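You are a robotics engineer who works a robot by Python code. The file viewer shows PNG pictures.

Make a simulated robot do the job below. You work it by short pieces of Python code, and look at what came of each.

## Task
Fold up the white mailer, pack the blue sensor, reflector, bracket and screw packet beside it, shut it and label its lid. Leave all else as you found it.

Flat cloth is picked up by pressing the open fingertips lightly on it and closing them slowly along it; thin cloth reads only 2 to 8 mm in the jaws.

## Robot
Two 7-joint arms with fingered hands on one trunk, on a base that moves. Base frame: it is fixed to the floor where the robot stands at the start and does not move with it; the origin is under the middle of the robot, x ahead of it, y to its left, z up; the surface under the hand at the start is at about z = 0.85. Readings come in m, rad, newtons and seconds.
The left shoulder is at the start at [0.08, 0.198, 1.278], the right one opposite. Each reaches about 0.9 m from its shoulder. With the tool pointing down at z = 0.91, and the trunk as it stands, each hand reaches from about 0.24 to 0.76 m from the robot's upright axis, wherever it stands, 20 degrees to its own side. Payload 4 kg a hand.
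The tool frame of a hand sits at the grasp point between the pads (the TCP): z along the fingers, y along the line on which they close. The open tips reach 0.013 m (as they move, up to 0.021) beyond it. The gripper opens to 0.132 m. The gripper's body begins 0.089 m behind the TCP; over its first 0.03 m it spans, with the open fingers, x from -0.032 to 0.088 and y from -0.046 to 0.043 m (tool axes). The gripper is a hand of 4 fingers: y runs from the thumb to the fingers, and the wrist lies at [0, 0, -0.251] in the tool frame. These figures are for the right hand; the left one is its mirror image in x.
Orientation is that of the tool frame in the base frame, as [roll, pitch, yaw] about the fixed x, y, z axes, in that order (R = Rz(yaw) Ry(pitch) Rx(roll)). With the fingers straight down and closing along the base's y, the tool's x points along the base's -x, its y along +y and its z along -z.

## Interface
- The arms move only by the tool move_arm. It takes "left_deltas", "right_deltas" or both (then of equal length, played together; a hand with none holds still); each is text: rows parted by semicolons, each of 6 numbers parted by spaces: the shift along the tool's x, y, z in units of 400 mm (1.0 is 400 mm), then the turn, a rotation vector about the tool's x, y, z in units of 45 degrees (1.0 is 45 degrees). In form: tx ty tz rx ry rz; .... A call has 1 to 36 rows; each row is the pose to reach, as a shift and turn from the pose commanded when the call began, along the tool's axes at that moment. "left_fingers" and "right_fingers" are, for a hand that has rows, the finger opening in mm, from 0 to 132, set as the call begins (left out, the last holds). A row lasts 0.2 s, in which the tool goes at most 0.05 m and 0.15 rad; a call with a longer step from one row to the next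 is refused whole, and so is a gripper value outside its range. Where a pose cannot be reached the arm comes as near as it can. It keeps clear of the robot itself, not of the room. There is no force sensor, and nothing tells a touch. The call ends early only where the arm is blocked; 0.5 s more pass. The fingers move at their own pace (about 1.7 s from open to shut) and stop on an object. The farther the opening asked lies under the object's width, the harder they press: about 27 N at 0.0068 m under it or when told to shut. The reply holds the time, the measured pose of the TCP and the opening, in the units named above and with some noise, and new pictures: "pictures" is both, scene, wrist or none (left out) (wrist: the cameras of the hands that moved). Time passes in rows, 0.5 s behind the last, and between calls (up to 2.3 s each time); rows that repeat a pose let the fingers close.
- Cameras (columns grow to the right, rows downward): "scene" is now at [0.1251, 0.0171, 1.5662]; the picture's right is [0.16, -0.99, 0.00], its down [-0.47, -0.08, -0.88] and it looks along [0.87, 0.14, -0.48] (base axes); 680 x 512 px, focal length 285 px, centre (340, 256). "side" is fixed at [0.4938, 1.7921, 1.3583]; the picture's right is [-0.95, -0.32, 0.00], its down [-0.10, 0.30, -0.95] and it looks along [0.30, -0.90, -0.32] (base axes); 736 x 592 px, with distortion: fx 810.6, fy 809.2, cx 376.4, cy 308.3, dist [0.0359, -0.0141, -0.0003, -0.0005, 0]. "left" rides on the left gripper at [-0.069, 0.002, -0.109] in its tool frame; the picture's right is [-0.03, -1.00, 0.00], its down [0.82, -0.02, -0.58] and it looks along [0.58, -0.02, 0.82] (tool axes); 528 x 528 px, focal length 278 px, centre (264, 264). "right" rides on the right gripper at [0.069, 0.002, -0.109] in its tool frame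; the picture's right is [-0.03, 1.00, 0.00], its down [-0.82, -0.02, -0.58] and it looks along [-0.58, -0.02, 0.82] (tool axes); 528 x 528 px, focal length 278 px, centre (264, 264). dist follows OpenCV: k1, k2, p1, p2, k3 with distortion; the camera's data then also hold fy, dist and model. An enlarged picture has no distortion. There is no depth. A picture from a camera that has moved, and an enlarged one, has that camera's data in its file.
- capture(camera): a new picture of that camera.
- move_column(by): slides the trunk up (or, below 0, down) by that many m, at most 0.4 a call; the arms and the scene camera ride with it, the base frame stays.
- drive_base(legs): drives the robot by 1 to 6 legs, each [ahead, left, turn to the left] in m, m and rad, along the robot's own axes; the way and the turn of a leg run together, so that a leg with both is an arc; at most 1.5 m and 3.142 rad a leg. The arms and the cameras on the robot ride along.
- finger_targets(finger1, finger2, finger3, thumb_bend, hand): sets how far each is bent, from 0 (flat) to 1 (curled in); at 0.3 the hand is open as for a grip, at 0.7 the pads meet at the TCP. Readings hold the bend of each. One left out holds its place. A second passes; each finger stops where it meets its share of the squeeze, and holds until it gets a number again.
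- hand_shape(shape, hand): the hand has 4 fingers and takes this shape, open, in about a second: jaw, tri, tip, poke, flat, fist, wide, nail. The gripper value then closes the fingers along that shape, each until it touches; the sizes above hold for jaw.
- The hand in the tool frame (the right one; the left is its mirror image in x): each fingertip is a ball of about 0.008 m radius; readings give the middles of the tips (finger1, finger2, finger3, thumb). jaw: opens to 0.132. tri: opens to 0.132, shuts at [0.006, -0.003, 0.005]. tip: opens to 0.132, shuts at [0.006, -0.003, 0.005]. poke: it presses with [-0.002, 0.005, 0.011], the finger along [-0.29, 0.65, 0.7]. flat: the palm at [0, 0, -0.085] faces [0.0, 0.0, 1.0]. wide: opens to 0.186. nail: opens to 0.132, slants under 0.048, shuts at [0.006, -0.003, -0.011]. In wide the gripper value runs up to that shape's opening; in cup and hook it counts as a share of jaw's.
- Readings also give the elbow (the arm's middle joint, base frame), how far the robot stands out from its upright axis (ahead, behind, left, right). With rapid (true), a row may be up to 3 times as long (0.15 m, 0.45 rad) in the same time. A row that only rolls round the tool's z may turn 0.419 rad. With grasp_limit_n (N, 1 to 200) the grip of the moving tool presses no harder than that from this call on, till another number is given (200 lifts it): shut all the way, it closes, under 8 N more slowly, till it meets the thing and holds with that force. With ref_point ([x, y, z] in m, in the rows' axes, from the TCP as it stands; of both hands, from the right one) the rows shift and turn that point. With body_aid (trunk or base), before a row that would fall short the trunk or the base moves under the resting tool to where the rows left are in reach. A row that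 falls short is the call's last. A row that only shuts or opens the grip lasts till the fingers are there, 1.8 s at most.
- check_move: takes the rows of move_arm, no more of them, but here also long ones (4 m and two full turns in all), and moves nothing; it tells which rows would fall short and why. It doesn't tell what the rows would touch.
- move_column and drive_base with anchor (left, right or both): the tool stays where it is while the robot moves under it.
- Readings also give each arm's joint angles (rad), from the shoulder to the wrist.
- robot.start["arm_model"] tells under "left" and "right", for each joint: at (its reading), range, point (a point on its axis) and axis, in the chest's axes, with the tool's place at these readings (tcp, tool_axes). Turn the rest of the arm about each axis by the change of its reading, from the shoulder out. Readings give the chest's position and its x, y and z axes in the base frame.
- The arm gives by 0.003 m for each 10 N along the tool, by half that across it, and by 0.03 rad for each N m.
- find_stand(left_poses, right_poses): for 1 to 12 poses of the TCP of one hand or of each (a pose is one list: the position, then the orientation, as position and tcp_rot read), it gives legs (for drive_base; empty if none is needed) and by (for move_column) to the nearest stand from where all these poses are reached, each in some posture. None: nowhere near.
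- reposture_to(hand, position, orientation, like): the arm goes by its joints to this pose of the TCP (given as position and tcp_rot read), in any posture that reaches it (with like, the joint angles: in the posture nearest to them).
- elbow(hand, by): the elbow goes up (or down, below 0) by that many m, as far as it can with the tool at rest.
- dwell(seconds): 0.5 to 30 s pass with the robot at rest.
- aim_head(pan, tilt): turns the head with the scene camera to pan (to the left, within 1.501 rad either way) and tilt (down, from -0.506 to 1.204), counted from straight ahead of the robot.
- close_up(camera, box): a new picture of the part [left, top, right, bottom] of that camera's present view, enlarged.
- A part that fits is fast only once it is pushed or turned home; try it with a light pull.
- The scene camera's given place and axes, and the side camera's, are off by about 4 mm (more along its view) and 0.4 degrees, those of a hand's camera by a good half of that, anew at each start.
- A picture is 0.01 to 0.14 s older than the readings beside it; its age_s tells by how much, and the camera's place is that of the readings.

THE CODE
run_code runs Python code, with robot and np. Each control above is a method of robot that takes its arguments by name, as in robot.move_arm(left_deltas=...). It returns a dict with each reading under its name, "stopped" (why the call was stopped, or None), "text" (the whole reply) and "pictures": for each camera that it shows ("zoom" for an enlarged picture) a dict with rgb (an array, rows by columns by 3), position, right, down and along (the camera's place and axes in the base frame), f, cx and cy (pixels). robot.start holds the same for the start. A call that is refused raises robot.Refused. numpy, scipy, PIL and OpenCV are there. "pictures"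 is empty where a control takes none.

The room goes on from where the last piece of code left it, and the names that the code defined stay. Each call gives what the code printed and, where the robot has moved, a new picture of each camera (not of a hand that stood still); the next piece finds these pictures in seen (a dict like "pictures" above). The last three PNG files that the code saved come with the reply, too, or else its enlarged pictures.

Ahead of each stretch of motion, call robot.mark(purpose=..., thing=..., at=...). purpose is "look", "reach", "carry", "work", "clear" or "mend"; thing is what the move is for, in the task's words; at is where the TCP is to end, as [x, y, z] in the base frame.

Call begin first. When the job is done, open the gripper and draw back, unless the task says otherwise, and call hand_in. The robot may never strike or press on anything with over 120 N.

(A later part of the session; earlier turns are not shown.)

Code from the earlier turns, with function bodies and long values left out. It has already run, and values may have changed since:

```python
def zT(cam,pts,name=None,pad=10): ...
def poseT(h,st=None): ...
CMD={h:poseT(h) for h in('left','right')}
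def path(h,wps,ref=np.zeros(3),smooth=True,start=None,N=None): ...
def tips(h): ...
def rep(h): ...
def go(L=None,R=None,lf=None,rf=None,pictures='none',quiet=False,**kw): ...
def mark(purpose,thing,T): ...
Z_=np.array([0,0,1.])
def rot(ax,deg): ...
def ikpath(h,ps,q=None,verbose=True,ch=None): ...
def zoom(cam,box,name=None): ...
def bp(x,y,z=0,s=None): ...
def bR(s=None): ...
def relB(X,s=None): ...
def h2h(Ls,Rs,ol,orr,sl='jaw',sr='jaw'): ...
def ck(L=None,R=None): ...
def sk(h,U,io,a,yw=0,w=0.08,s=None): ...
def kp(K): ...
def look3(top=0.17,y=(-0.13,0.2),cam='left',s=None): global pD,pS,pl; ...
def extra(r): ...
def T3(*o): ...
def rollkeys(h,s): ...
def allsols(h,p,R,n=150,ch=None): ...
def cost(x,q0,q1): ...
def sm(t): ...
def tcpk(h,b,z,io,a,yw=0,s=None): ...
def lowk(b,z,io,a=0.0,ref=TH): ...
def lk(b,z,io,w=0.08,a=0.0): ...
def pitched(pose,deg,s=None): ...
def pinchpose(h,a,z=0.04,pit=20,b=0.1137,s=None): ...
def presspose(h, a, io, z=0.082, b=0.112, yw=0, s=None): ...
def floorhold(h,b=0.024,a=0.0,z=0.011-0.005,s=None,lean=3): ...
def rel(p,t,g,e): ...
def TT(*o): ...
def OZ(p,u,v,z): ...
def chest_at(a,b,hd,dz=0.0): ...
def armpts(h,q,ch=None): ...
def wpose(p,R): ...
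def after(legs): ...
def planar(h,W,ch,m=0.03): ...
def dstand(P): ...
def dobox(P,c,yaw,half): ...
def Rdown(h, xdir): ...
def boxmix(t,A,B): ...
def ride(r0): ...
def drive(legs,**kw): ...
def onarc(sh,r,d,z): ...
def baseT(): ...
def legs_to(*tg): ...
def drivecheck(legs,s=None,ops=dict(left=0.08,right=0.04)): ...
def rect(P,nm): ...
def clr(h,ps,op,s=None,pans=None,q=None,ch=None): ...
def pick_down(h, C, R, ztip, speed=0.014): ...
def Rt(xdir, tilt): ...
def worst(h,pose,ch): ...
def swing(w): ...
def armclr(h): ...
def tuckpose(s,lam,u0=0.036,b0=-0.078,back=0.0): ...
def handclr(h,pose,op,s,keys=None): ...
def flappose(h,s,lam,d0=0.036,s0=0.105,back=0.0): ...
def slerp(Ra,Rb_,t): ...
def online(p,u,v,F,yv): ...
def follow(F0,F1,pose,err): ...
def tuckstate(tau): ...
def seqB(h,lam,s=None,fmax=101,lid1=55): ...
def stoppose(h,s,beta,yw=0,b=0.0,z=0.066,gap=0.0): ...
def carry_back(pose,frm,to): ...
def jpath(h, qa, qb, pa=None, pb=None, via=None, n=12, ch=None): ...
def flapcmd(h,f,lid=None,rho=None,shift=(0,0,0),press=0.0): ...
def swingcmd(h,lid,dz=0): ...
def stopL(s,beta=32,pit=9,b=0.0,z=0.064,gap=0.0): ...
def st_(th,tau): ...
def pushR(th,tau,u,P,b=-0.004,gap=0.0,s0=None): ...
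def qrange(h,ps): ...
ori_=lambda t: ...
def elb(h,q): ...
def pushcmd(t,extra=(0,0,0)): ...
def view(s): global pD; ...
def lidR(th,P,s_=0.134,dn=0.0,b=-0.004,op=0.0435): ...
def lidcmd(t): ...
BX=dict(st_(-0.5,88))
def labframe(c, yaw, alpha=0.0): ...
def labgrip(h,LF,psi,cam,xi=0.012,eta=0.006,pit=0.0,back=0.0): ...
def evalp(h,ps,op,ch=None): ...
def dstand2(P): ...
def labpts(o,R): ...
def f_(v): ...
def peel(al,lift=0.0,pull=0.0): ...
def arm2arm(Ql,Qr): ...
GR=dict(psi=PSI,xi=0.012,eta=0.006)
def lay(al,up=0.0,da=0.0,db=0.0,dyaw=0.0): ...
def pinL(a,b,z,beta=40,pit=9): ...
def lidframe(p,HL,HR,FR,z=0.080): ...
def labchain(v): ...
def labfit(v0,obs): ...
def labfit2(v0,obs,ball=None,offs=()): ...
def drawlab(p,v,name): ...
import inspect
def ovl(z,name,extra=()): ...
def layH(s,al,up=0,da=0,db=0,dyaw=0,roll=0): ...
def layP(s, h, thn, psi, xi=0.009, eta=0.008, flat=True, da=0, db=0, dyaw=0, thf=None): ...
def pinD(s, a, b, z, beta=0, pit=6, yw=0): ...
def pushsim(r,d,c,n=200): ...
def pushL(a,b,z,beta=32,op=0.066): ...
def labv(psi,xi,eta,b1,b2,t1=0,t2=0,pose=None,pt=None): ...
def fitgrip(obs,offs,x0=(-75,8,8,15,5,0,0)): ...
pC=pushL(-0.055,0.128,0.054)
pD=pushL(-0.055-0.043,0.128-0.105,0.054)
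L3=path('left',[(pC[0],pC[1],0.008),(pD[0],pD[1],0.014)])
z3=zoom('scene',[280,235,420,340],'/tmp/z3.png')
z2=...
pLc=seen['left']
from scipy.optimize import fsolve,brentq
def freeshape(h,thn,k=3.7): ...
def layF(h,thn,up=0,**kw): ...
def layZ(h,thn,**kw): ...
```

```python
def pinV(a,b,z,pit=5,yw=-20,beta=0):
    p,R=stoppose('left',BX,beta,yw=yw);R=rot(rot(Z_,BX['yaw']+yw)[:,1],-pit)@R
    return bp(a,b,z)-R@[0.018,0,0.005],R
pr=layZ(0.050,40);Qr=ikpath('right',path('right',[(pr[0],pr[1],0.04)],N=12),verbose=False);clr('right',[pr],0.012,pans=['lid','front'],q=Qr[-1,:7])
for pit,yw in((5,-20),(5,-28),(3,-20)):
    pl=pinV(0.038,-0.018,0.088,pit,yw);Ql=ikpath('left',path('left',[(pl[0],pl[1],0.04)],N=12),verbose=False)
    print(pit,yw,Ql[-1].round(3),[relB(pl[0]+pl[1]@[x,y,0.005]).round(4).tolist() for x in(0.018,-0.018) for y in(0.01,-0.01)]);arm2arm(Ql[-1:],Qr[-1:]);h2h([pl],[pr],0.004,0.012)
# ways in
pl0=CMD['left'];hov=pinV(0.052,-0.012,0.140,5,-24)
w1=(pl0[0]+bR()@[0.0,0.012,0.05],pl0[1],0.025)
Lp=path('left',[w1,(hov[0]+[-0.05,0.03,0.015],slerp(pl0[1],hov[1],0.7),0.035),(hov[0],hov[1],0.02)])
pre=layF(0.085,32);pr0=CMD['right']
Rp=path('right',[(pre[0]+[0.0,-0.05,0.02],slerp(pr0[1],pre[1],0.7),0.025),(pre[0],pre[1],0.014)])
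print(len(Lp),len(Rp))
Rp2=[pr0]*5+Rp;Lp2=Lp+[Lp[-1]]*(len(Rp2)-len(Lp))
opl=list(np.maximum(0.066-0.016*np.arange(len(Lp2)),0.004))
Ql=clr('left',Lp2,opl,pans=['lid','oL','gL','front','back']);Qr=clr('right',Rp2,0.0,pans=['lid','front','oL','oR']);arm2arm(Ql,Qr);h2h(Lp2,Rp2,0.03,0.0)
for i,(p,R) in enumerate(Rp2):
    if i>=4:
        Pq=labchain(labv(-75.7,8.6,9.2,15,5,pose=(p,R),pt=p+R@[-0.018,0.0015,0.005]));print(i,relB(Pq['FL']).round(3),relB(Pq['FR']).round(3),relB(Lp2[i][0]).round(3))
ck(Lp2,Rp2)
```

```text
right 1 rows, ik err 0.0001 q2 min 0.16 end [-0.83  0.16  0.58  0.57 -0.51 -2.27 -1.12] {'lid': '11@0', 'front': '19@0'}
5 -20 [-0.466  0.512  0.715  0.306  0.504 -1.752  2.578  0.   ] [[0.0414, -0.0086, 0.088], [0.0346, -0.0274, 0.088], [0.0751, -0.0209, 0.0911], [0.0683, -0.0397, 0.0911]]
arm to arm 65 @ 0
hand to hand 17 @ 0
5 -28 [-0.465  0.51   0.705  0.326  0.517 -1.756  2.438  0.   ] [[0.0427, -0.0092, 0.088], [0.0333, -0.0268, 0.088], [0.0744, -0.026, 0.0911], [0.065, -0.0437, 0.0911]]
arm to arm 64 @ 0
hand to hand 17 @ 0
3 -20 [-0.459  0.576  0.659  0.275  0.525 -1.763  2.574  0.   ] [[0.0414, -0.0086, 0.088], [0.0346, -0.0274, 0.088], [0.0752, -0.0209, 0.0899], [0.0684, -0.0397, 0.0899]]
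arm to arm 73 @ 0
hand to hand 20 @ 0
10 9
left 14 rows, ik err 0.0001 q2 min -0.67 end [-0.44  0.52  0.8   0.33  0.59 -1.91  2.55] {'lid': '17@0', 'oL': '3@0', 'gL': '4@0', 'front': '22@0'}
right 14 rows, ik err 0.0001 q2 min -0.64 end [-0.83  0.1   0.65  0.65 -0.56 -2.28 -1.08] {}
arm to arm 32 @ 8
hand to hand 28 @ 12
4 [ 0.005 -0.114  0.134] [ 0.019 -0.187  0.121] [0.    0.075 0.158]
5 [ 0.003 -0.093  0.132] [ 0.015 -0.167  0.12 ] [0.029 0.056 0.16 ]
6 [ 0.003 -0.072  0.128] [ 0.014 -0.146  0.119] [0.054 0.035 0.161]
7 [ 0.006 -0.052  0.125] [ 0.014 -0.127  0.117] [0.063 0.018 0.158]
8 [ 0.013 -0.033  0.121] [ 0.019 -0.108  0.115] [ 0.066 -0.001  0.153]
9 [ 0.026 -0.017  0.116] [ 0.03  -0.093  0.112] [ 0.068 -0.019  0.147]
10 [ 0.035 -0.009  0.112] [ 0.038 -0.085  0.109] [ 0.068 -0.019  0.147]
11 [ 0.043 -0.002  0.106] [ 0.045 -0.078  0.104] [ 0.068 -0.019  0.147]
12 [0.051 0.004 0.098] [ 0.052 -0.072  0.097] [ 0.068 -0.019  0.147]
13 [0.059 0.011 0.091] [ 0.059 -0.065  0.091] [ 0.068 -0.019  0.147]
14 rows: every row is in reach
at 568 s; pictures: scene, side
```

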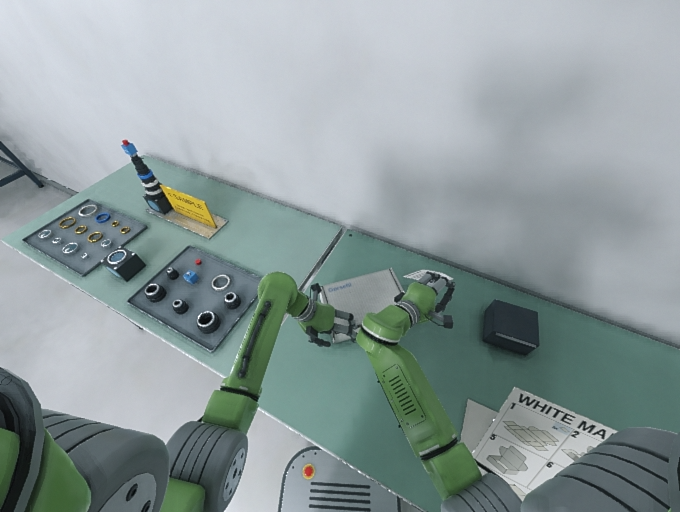

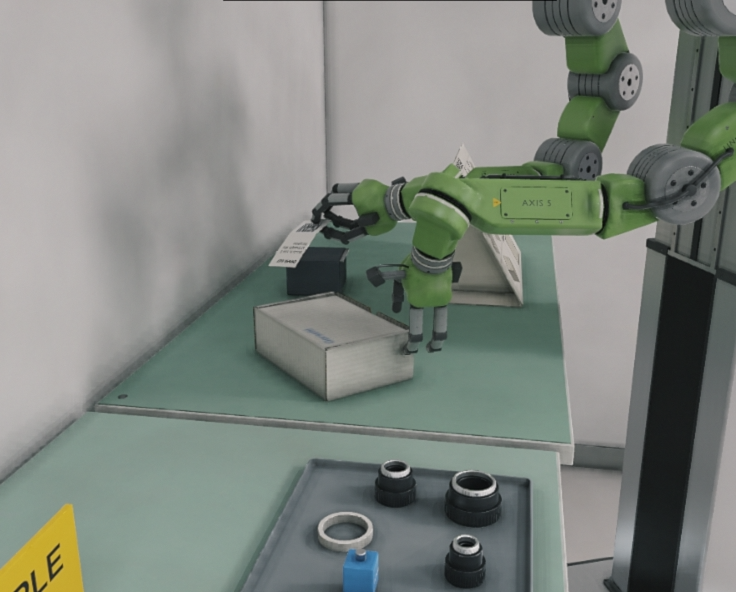

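```python
Ql=clr('left',Lp2,0.066,pans=['lid','oL','gL','front','back']);h2h(Lp2,Rp2,0.066,0.0)
mark('carry','label',pre[0])
r=go(Lp2,Rp2)
zl=zoom('left',[130,110,400,380],'/tmp/z1.png')
z3=zoom('scene',[310,250,422,334],'/tmp/z3.png')
z2=zT('side',[bp(a,b,z) for a in(-0.08,0.08) for b in(-0.12,0.12) for z in(0.07,0.17)],'/tmp/z2.png',pad=5)
```

```text
left 14 rows, ik err 0.0001 q2 min -0.67 end [-0.44  0.52  0.8   0.33  0.59 -1.91  2.55] {'lid': '17@0', 'oL': '3@0', 'gL': '4@0', 'front': '22@0'}
hand to hand 28 @ 12
TEXT ["left joints allow a turn about the tool's z of: [5.585, -0.524]", "right joints allow a turn about the tool's z of: [4.189, -2.094]"]
left at [0.2182 0.0071 0.147 ] err mm [-3.5741  0.1762  0.4502] rot err [-0.0044 -0.0012 -0.0025] open 0.0656 
 q [-0.445, 0.476, 0.834, 0.365, 0.6, -1.939, 2.569] elbow [-0.1113  0.0111  0.4037] 
 tips tool [[-0.0177, 0.0414, 0.0048], [0.0181, 0.04, 0.0056], [0.018, -0.0412, 0.0053], [-0.0177, -0.0408, 0.0049]] 
 tips T [[221.9, 52.1, 143.6], [188.7, 39.2, 139.7], [215.0, -37.6, 140.3], [248.5, -25.7, 143.8]]
right at [ 0.1439 -0.0591  0.1788] err mm [-4.9071 -0.277   3.3026] rot err [ 0.0033 -0.0028 -0.0025] open 0.0 
 q [-0.843, 0.058, 0.691, 0.67, -0.548, -2.309, -1.07] elbow [-0.1572 -0.1965  0.295 ] 
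 tips tool [[0.0177, 0.0056, 0.006], [-0.0172, 0.0084, 0.0049], [-0.0178, -0.0054, 0.0045], [0.0177, -0.0058, 0.0052]] 
 tips T [[138.9, -77.6, 182.3], [152.1, -52.1, 162.2], [157.4, -46.5, 173.7], [142.6, -73.1, 192.1]]
at 572 s; pictures: scene, right, left, side, z1.png, z3.png, z2.png
```

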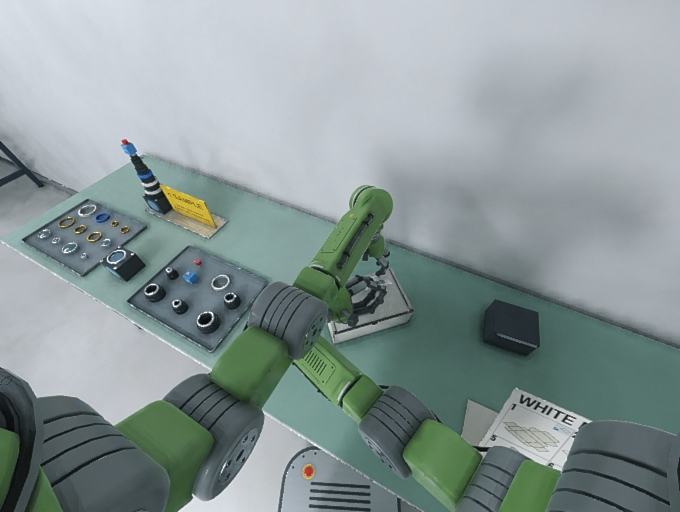

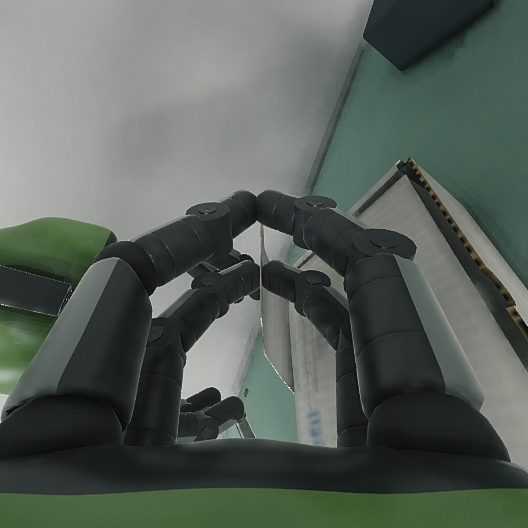

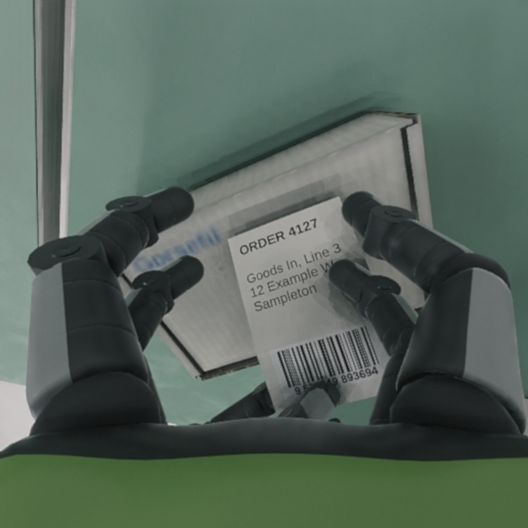

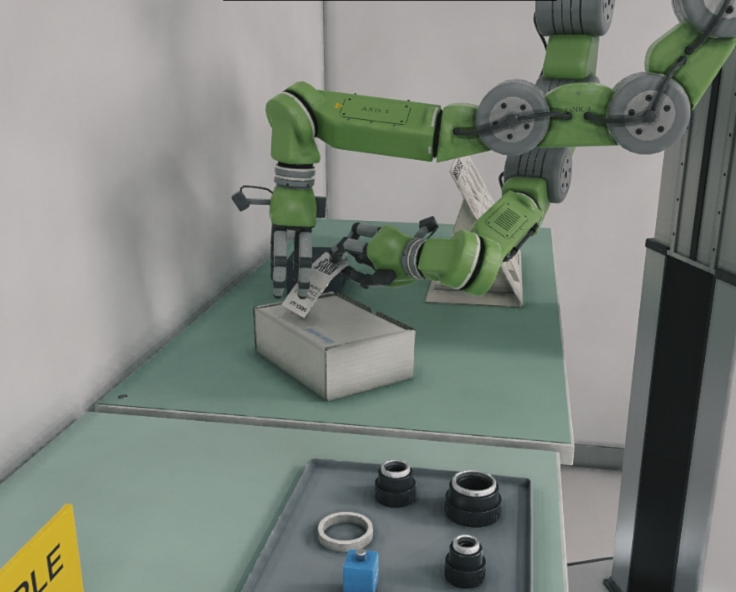

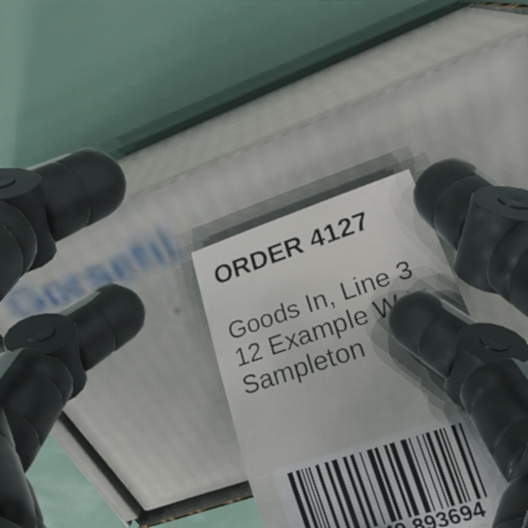

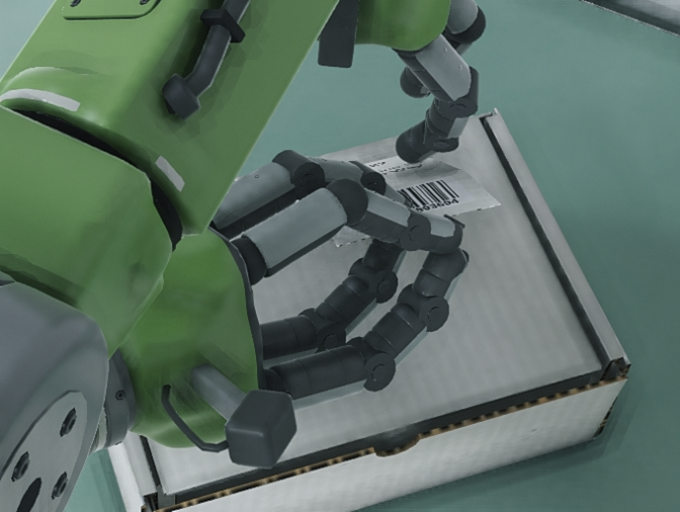

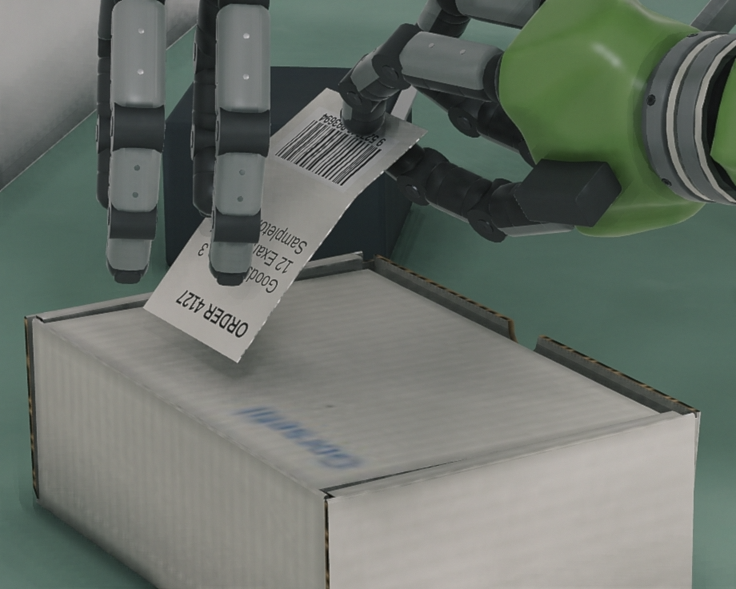

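```python
zl2=zoom('left',[340,90,450,200],'/tmp/z1.png');zl3=zoom('left',[110,260,250,400],'/tmp/z3.png')
pH,RH=poseT('right');tp=tips('right');pin_pt=(tp[1]+tp[2])/2
obs=[(zl,'FL',191,251,1),(zl,'FR',410,170,1),(z2,'FL',237,362,1),(z2,'FR',143,308,1),(z2,'NL',427,131,1),(z2,'NR',327,87,1),(z3,'NR',501,204,1),(z3,'NL',336,247,1)]
xg=fitgrip(obs,[zl,z2,z3],x0=(-75.7,8.6,9.2,13,4,0,0));vL=labv(*xg[:7]);Pq=labchain(vL)
print({k:relB(v).round(4).tolist() for k,v in Pq.items()})
print('side lid',{k:relB(OZ(z2,*v,z)).round(4).tolist() for k,v,z in(('HL',(335,492),.08),('HR',(45,319),.08),('FR',(366,266),.077),('FL',(664,413),.077))})
print('scene lid',{k:relB(OZ(z3,*v,z)).round(4).tolist() for k,v,z in(('HR',(478,118),.08),('FR',(600,370),.077),('FL',(165,496),.077))})
```

```text
[-74.9   8.6   7.4  14.7   5.   -0.5  -0.    2.7  -1.2  -0.7  -2.    0.   -1.4  -2.6  -0.1  -1. ] [0.2 0.1 0.4 0.4 0.1 0.1 0.3 0.4]
{'NL': [-0.0263, 0.0162, 0.1722], 'NR': [-0.0273, -0.0598, 0.1727], 'AL': [0.0062, 0.0156, 0.1525], 'AR': [0.0052, -0.0604, 0.153], 'BL': [0.0326, 0.0151, 0.1251], 'BR': [0.0315, -0.0609, 0.1256], 'FL': [0.0565, 0.0146, 0.0956], 'FR': [0.0555, -0.0614, 0.0961]}
side lid {'HL': [0.0727, 0.1175, 0.08], 'HR': [0.0734, -0.1085, 0.08], 'FR': [-0.0738, -0.1064, 0.077], 'FL': [-0.0731, 0.1089, 0.077]}
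scene lid {'HR': [0.074, -0.1047, 0.08], 'FR': [-0.0759, -0.1034, 0.077], 'FL': [-0.0758, 0.1104, 0.077]}
at 572 s; pictures: z1.png, z3.png
```

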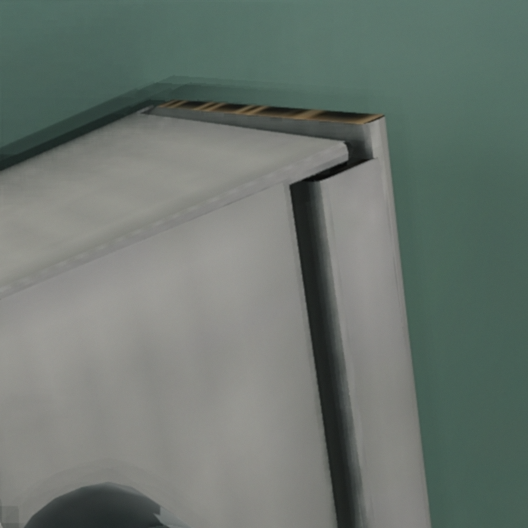

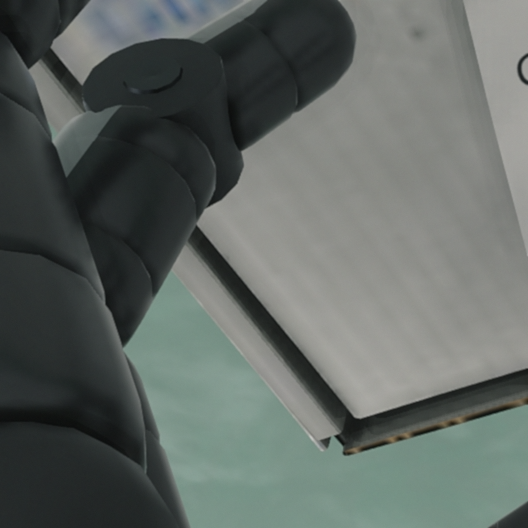

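```python
o1,o2,o3=[xg[7+3*j:10+3*j]/1000 for j in range(3)]
cs={'L HR':OZ(zl2,289,185,0.080+o1[2])-o1,'L FL':OZ(zl3,358,418,0.077+o1[2])-o1,'S HR':OZ(z2,45,319,0.080+o2[2])-o2,'S FR':OZ(z2,366,266,0.077+o2[2])-o2,'S FL':OZ(z2,664,413,0.077+o2[2])-o2,
'C HR':OZ(z3,478,118,0.08+o3[2])-o3,'C FR':OZ(z3,600,370,0.077+o3[2])-o3,'C FL':OZ(z3,165,496,0.077+o3[2])-o3}
for k,v in cs.items():print(k,relB(v).round(4))
print('tri HR',relB(TT((zl2,289,185),(z2,45,319),(z3,478,118))).round(4) if True else '')
print('tri FL',relB(TT((zl3,358,418),(z2,664,413),(z3,165,496))).round(4))
```

```text
L HR [ 0.0756 -0.108   0.08  ]
L FL [-0.0723  0.1062  0.077 ]
S HR [ 0.0731 -0.1136  0.08  ]
S FR [-0.0745 -0.1115  0.077 ]
S FL [-0.0739  0.1044  0.077 ]
C HR [ 0.0766 -0.1068  0.08  ]
C FR [-0.0735 -0.1055  0.077 ]
C FL [-0.0734  0.1086  0.077 ]
tri HR [ 0.0753 -0.1076  0.0798]
tri FL [-0.0745  0.1077  0.0745]
at 572 s; pictures: none, as the robot has not moved
```

```python
c=bp(-0.0037,-0.0008,0);BX.update(a=c[0],b=c[1],yaw=42.6);GR.update(psi=-74.9,xi=0.0086,eta=0.0074)
eR=np.array([-0.0047,-0.0003,0.0033]);eL=np.array([-0.0036,0.0,0.0008])
def cR(pose):p,R=pose;return p-eR-R[:,1]*0.0015+[0,0,-0.0008],R
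def cL(pose):return pose[0]-eL,pose[1]
wp=[cR(layF(0.070,34)),cR(layF(0.064,37)),cR(layF(0.060,40))]
Rp=path('right',[(p,R,0.005) for p,R in wp])
print(freeshape(0.060,40))
hv=cL(pinV(0.040,-0.0196,0.113,5,-20))
Lp=path('left',[(hv[0],hv[1],0.008)],N=5);Lp=[CMD['left']]*3+Lp;Rp=Rp+[Rp[-1]]*(len(Lp)-len(Rp))
Ql=clr('left',Lp,0.02,pans=['lid']);Qr=clr('right',Rp,0.0,pans=['lid','front','oL']);arm2arm(Ql,Qr);h2h(Lp,Rp,0.004,0.0);print(len(Lp),len(Rp))
mark('carry','label',Rp[-1][0])
r=go(Lp,Rp,lf=3)
zl=zoom('left',[130,110,400,380],'/tmp/z1.png')
zr=zoom('right',[220,230,400,410],'/tmp/z3.png')
z2=zT('side',[bp(a,b,z) for a in(-0.06,0.08) for b in(-0.11,0.03) for z in(0.07,0.16)],'/tmp/z2.png',pad=5)
print([relB(t).round(4) for t in tips('left')])
```

```text
(array([35.9877, 29.6052]), 0.06)
left 8 rows, ik err 0.0001 q2 min 0.51 end [-0.47  0.52  0.74  0.35  0.55 -1.84  2.62] {'lid': '24@7'}
right 8 rows, ik err 0.0001 q2 min 0.09 end [-0.82  0.09  0.65  0.61 -0.52 -2.27 -1.16] {'lid': '21@5', 'front': '29@5'}
arm to arm 69 @ 7
hand to hand 28 @ 7
8 8
TEXT ["left joints allow a turn about the tool's z of: [5.76, -0.349]", "right joints allow a turn about the tool's z of: [4.189, -1.92]"]
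left at [ 0.2149 -0.0097  0.1208] err mm [-4.4058 -0.4914  2.0502] rot err [ 0.0006  0.0027 -0.0038] open 0.0 
 q [-0.48, 0.476, 0.784, 0.356, 0.552, -1.864, 2.63] elbow [-0.1148  0.004   0.395 ] 
 tips tool [[-0.0184, 0.0068, 0.0041], [0.0179, 0.0054, 0.0038], [0.0182, -0.0048, 0.0048], [-0.0175, -0.0029, 0.005]] 
 tips T [[229.6, 3.7, 118.3], [196.6, -11.4, 115.5], [200.3, -20.9, 114.5], [232.5, -5.6, 117.3]]
right at [ 0.1435 -0.068   0.1533] err mm [-3.246   0.3703  3.643 ] rot err [ 0.004  -0.0021  0.0004] open 0.0 
 q [-0.833, 0.052, 0.679, 0.639, -0.513, -2.285, -1.162] elbow [-0.1564 -0.1999  0.2917] 
 tips tool [[0.0177, 0.0056, 0.006], [-0.0172, 0.0084, 0.0049], [-0.0178, -0.0054, 0.0045], [0.0177, -0.0058, 0.0052]] 
 tips T [[139.2, -86.1, 158.9], [149.8, -62.4, 135.4], [156.2, -55.8, 145.7], [143.9, -80.7, 167.8]]
[array([ 0.0754, -0.0255,  0.1183]), array([ 0.0409, -0.0143,  0.1155]), array([ 0.0372, -0.0238,  0.1145]), array([ 0.0713, -0.0343,  0.1173])]
at 575 s; pictures: scene, right, left, side, z1.png, z3.png, z2.png
```

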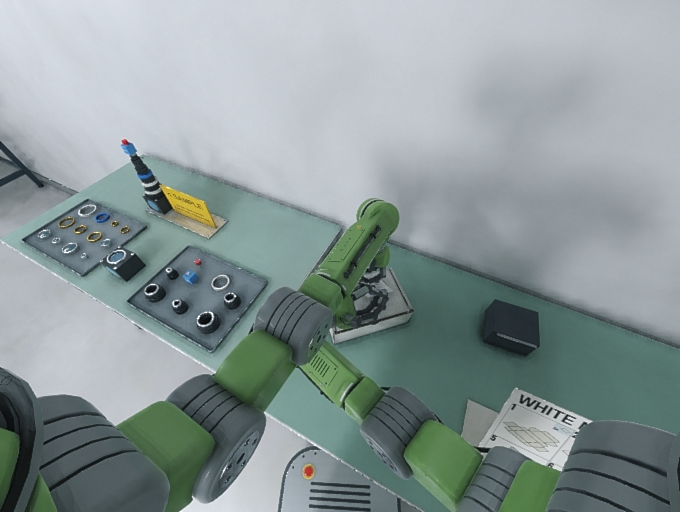

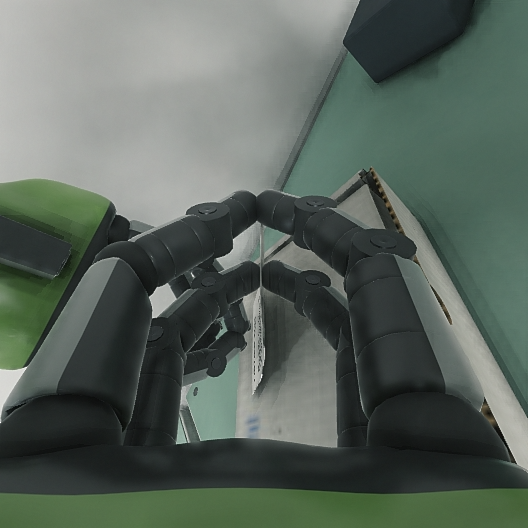

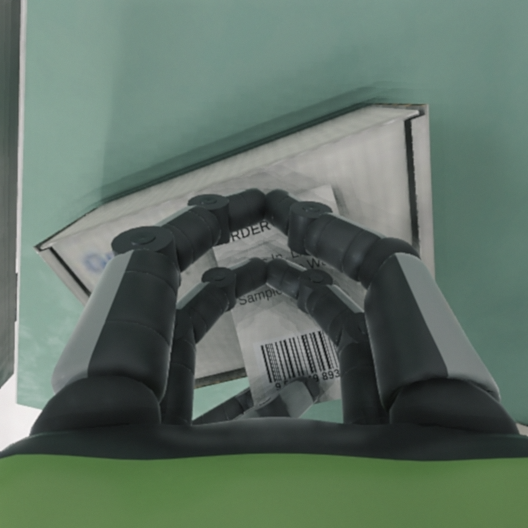

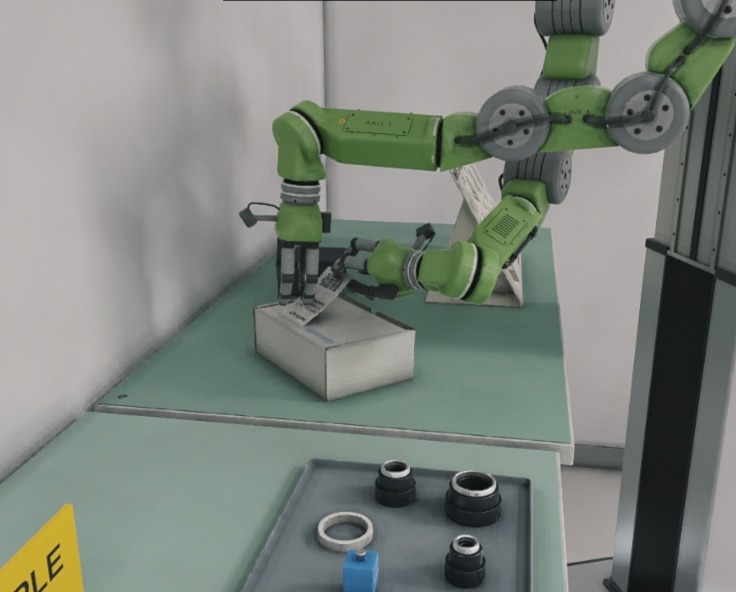

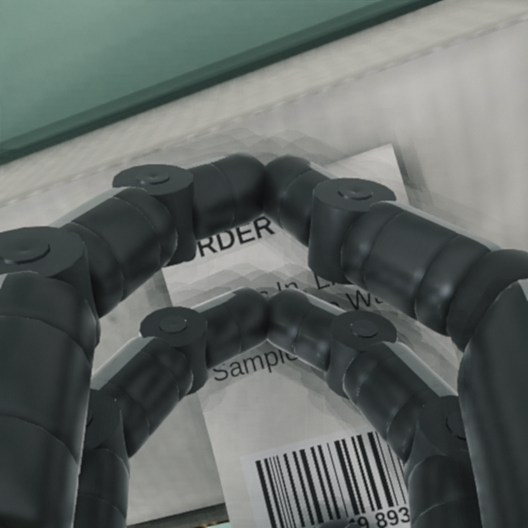

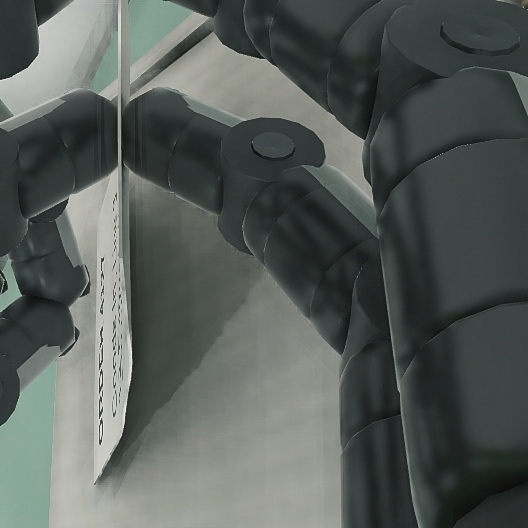

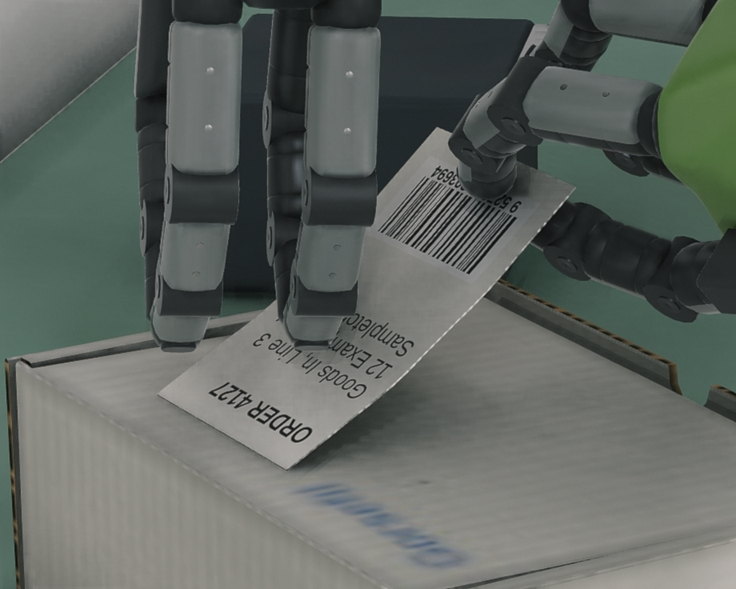

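```python
print('side',relB(OZ(z2,286,468,0.0797+o2[2])-o2).round(4),relB(OZ(z2,159,395,0.0797+o2[2])-o2).round(4),'HR',relB(OZ(z2,31,366,0.080+o2[2])-o2).round(4))
print('left',relB(OZ(zl,391,144,0.0797+o1[2])-o1).round(4))
print('right',relB(OZ(zr,95,484,0.0797+0.002)).round(4))
tp=tips('right');print('pinch',relB((tp[1]+tp[2])/2).round(4))
for h in (0.06,0.055,0.05,0.048):print(h,relB(layZ(h,40)[0]).round(4),relB(layF(h,40)[0]).round(4))
pe=layZ(0.050,40);pl=pinV(0.038,-0.0196,0.088,5,-20)
h2h([pl],[pe],0.0,0.012);clr('right',[pe],0.012,pans=['lid','front']);
```

```text
side [0.0588 0.007  0.0797] [ 0.0599 -0.067   0.0797] HR [ 0.0796 -0.1097  0.08  ]
left [ 0.0619 -0.0643  0.0797]
right [0.0669 0.0101 0.0817]
pinch [-0.0235 -0.0199  0.1406]
code355:7: RuntimeWarning: invalid value encountered in arcsin
  tm=np.degrees(np.arcsin((h-(0.038-xi)*np.sin(np.radians(thn))-0.038*np.sin(np.radians(tf)))/0.038))
0.06 [nan nan nan] [-0.0389 -0.0195  0.1526]
0.055 [-0.025  -0.0195  0.1476] [-0.0418 -0.0195  0.1476]
0.05 [-0.035  -0.0195  0.1426] [-0.0441 -0.0195  0.1426]
0.048 [-0.0376 -0.0195  0.1406] [-0.045  -0.0195  0.1406]
hand to hand 17 @ 0
right 1 rows, ik err 0.0001 q2 min 0.11 end [-0.83  0.11  0.63  0.59 -0.51 -2.27 -1.14] {'lid': '11@0', 'front': '19@0'}
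at 575 s; pictures: none, as the robot has not moved
```

```python
Ls=[];Rs=[];r0=CMD['right']
for z in (0.109,0.104):
    Ls.append(cL(pinV(0.0385,-0.0196,z-0.001,5,-20)));Rs.append(r0)
for tf,ap in ((22,-0.0385),(15,-0.038),(8,-0.0375),(0,-0.037)):
    g=lambda h:relB(layP(BX,h,40,GR['psi'],GR['xi'],GR['eta'],thf=tf)[0])[0]-ap
    h=brentq(g,0.04,0.0189+0.038*np.sin(np.radians(tf))+0.036)
    Rs.append(cR(layP(BX,h,40,GR['psi'],GR['xi'],GR['eta'],thf=tf)))
    z=0.0797+0.0235*np.tan(np.radians(tf))+0.0095/np.cos(np.radians(tf));Ls.append(cL(pinV(0.0385,-0.0196,z-0.001,5,-20)));print(tf,round(h,4),round(z,4))
Ls+=[cL(pinV(0.0385,-0.0196,z,5,-20)) for z in (0.086,0.0845,0.0845)];Rs+=[Rs[-1]]*3
Ql=clr('left',Ls,0.0,pans=['lid']);Qr=clr('right',Rs,0.0,pans=['lid','front']);arm2arm(Ql,Qr);h2h(Ls,Rs,0.0,0.0)
mark('work','label',Ls[-1][0])
r=go(Ls,Rs)
zl=zoom('left',[130,110,400,380],'/tmp/z1.png')
zr=zoom('right',[200,230,400,430],'/tmp/z3.png')
z2=zT('side',[bp(a,b,z) for a in(-0.06,0.08) for b in(-0.11,0.03) for z in(0.07,0.16)],'/tmp/z2.png',pad=5)
print([relB(t).round(4) for t in tips('left')])
```

```text
22 0.0587 0.0994
15 0.0563 0.0958
8 0.053 0.0926
0 0.0485 0.0892
left 9 rows, ik err 0.0001 q2 min 0.51 end [-0.47  0.54  0.66  0.35  0.5  -1.76  2.58] {'lid': '-5@7'}
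right 9 rows, ik err 0.0002 q2 min 0.09 end [-0.82  0.13  0.61  0.57 -0.53 -2.25 -1.14] {'lid': '9@5', 'front': '22@5'}
arm to arm 63 @ 3
hand to hand 20 @ 7
TEXT ["left joints allow a turn about the tool's z of: [5.585, -0.349]", "right joints allow a turn about the tool's z of: [4.189, -1.92]"]
left at [ 0.2143 -0.0126  0.0953] err mm [-3.874  -2.3208  5.0502] rot err [ 0.0006  0.0027 -0.0038] open 0.0 
 q [-0.482, 0.503, 0.703, 0.349, 0.515, -1.784, 2.597] elbow [-0.1122  0.0024  0.3882] 
 tips tool [[-0.0184, 0.0068, 0.0041], [0.0179, 0.0054, 0.0038], [0.0178, -0.0048, 0.0044], [-0.0174, -0.0026, 0.0035]] 
 tips T [[229.0, 0.8, 92.8], [196.1, -14.2, 90.0], [200.1, -23.6, 89.4], [231.6, -8.3, 93.3]]
right at [ 0.1442 -0.0671  0.1427] err mm [-4.0181 -0.1222  4.576 ] rot err [ 0.0032 -0.0035  0.0016] open 0.0 
 q [-0.829, 0.098, 0.634, 0.597, -0.52, -2.262, -1.136] elbow [-0.1562 -0.1969  0.2923] 
 tips tool [[0.0177, 0.0056, 0.006], [-0.0172, 0.0084, 0.0049], [-0.0178, -0.0054, 0.0045], [0.0177, -0.0058, 0.0052]] 
 tips T [[139.8, -85.3, 148.3], [150.5, -61.6, 124.8], [156.9, -55.0, 135.1], [144.5, -79.9, 157.2]]
[array([ 0.073 , -0.0272,  0.0928]), array([ 0.0386, -0.016 ,  0.09  ]), array([ 0.0352, -0.0256,  0.0894]), array([ 0.0688, -0.0356,  0.0933])]
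at 577 s; pictures: scene, right, left, side, z1.png, z3.png, z2.png
```

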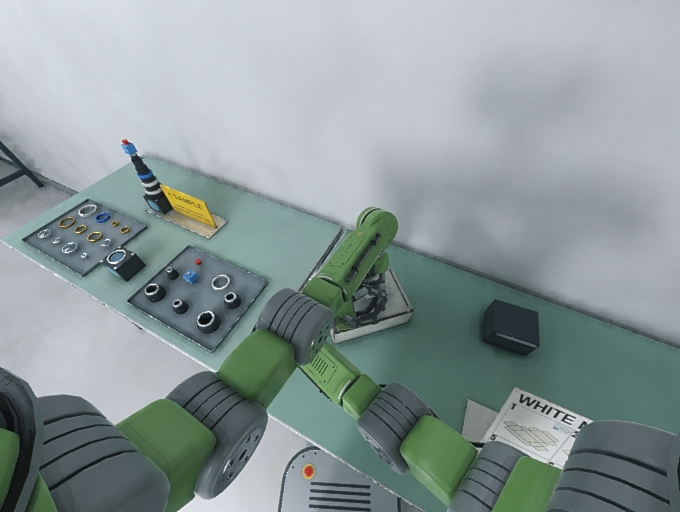

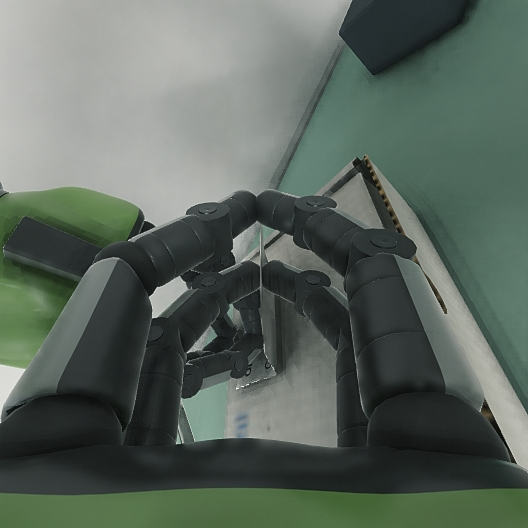

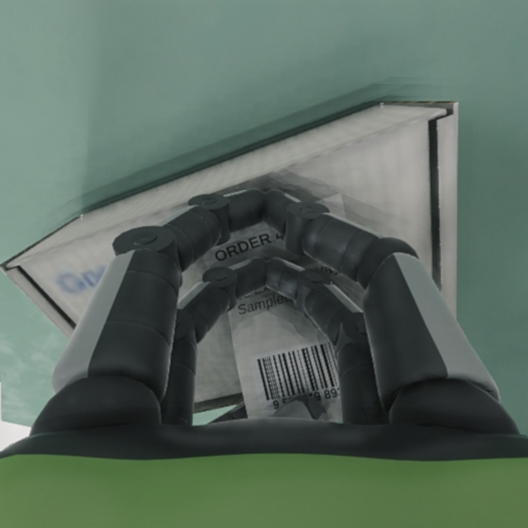

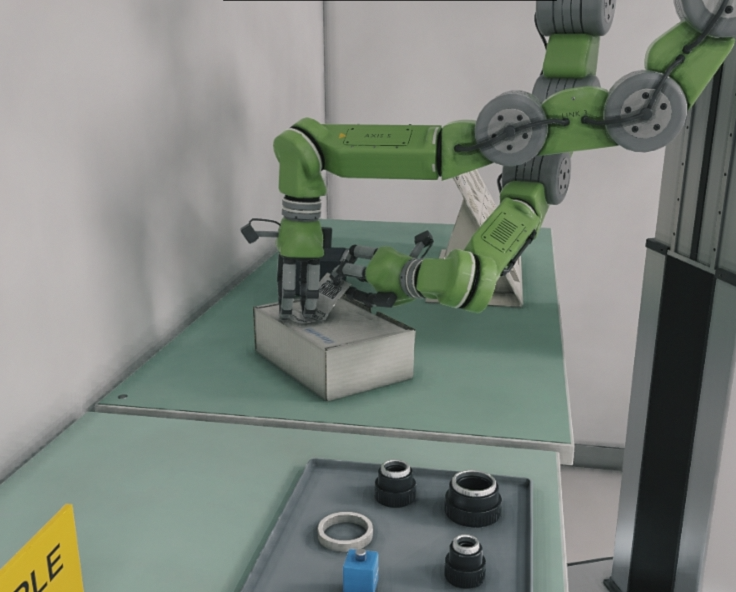

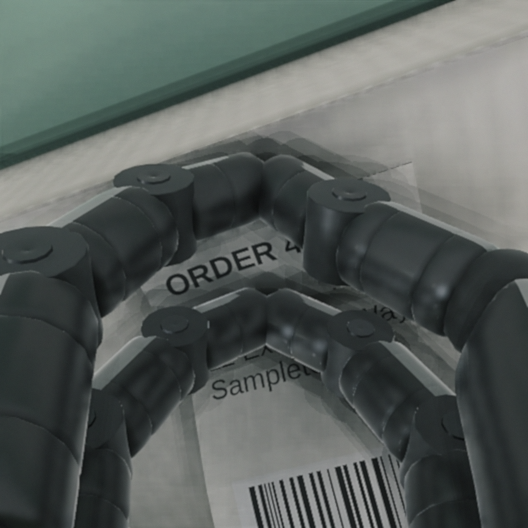

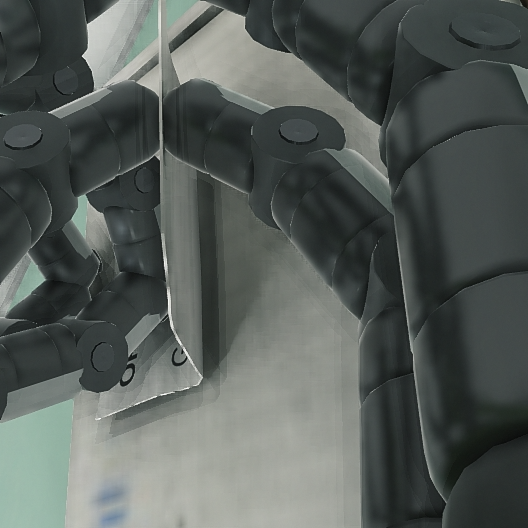

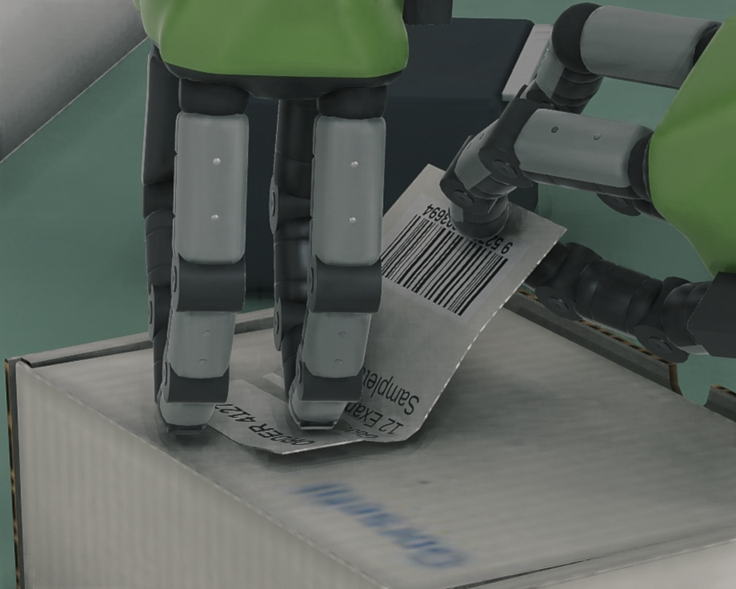

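```python
print('FL',relB(TT((z2,283,453),(zr,97,419))).round(4),'BL',relB(TT((z2,408,440),(zr,200,383))).round(4))
z2b=zT('side',[bp(a,b,z) for a in(0.01,0.07) for b in(-0.07,0.02) for z in(0.075,0.1)],'/tmp/z2.png',pad=2)
zrb=zoom('right',[222,320,302,400],'/tmp/z3.png')
zlb=zoom('left',[195,180,355,340],'/tmp/z1.png')
```

```text
FL [0.0615 0.0121 0.0865] BL [0.0233 0.0124 0.0832]
at 577 s; pictures: z2.png, z3.png, z1.png
```

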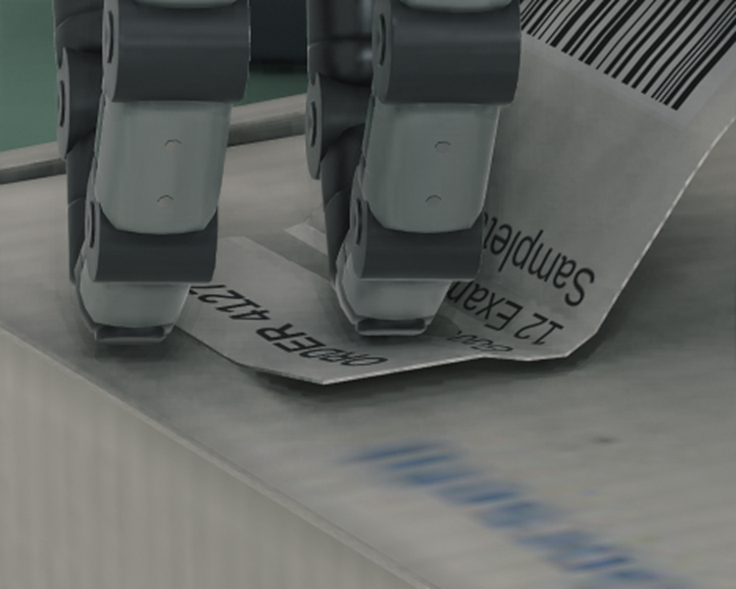

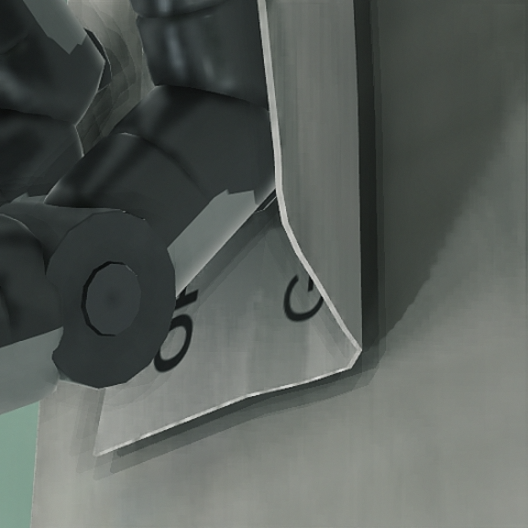

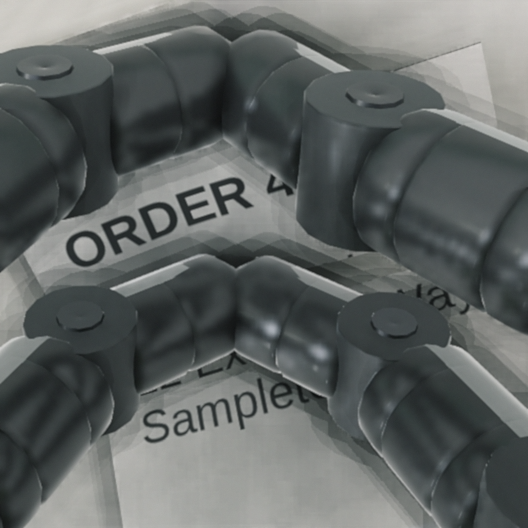

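```python
pl=cL(pinV(0.0385,-0.0196,0.0805,5,-20));r0=CMD['right']
r=go(path('left',[(pl[0],pl[1],0.002)],N=2),None,quiet=True)
rad=bR()@np.array([-np.cos(np.radians(45)),0,np.sin(np.radians(45))])
mark('clear','label',r0[0]+rad*0.005)
nrm=-r0[1][:,1]
Rs=[(r0[0]+nrm*0.001,r0[1]),(r0[0]+nrm*0.002,r0[1])]+[(r0[0]+nrm*0.002+rad*d,r0[1]) for d in(0.001,0.003,0.005)]
r=go(None,Rs,rf=12);rep('left')
def looks():
    global zl,zr,z2
    zl=zoom('left',[130,160,400,430],'/tmp/z1.png')
    zr=zoom('right',[200,230,400,430],'/tmp/z3.png')
    z2=zT('side',[bp(a,b,z) for a in(-0.06,0.08) for b in(-0.11,0.03) for z in(0.07,0.16)],'/tmp/z2.png',pad=5)
looks();print([relB(t).round(4) for t in tips('right')])
```

```text
TEXT ["left joints allow a turn about the tool's z of: [5.585, -0.349]"]
TEXT ["right joints allow a turn about the tool's z of: [4.189, -1.92]"]
right at [ 0.1426 -0.0671  0.1468] err mm [-3.9731  1.4648  3.6084] rot err [ 0.0057 -0.003   0.0014] open 0.0132 
 q [-0.831, 0.08, 0.651, 0.613, -0.515, -2.271, -1.145] elbow [-0.1542 -0.1973  0.2892] 
 tips tool [[0.018, 0.0136, 0.0047], [-0.018, 0.0158, 0.0057], [-0.019, -0.0143, 0.0047], [0.0187, -0.0149, 0.0046]] 
 tips T [[133.3, -88.2, 146.6], [146.3, -64.6, 122.6], [160.1, -50.4, 145.3], [146.4, -76.3, 169.0]]
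left at [ 0.2152 -0.0104  0.0951] err mm [-3.0051 -0.1334  8.8502] rot err [-0.0042  0.0061 -0.004 ] open 0.0 
 q [-0.48, 0.515, 0.693, 0.342, 0.517, -1.778, 2.592] elbow [-0.109   0.0064  0.3902] 
 tips tool [[-0.0184, 0.0068, 0.0041], [0.0179, 0.0054, 0.0038], [0.0183, -0.0046, 0.0036], [-0.0174, -0.0026, 0.0035]] 
 tips T [[229.9, 3.0, 92.5], [196.9, -12.1, 89.9], [200.3, -21.5, 90.1], [232.5, -6.1, 93.0]]
[array([-0.0577, -0.0279,  0.1466]), array([-0.0321, -0.0194,  0.1226]), array([-0.0124, -0.0182,  0.1453]), array([-0.04 , -0.028,  0.169])]
at 579 s; pictures: scene, right, side, z1.png, z3.png, z2.png
```

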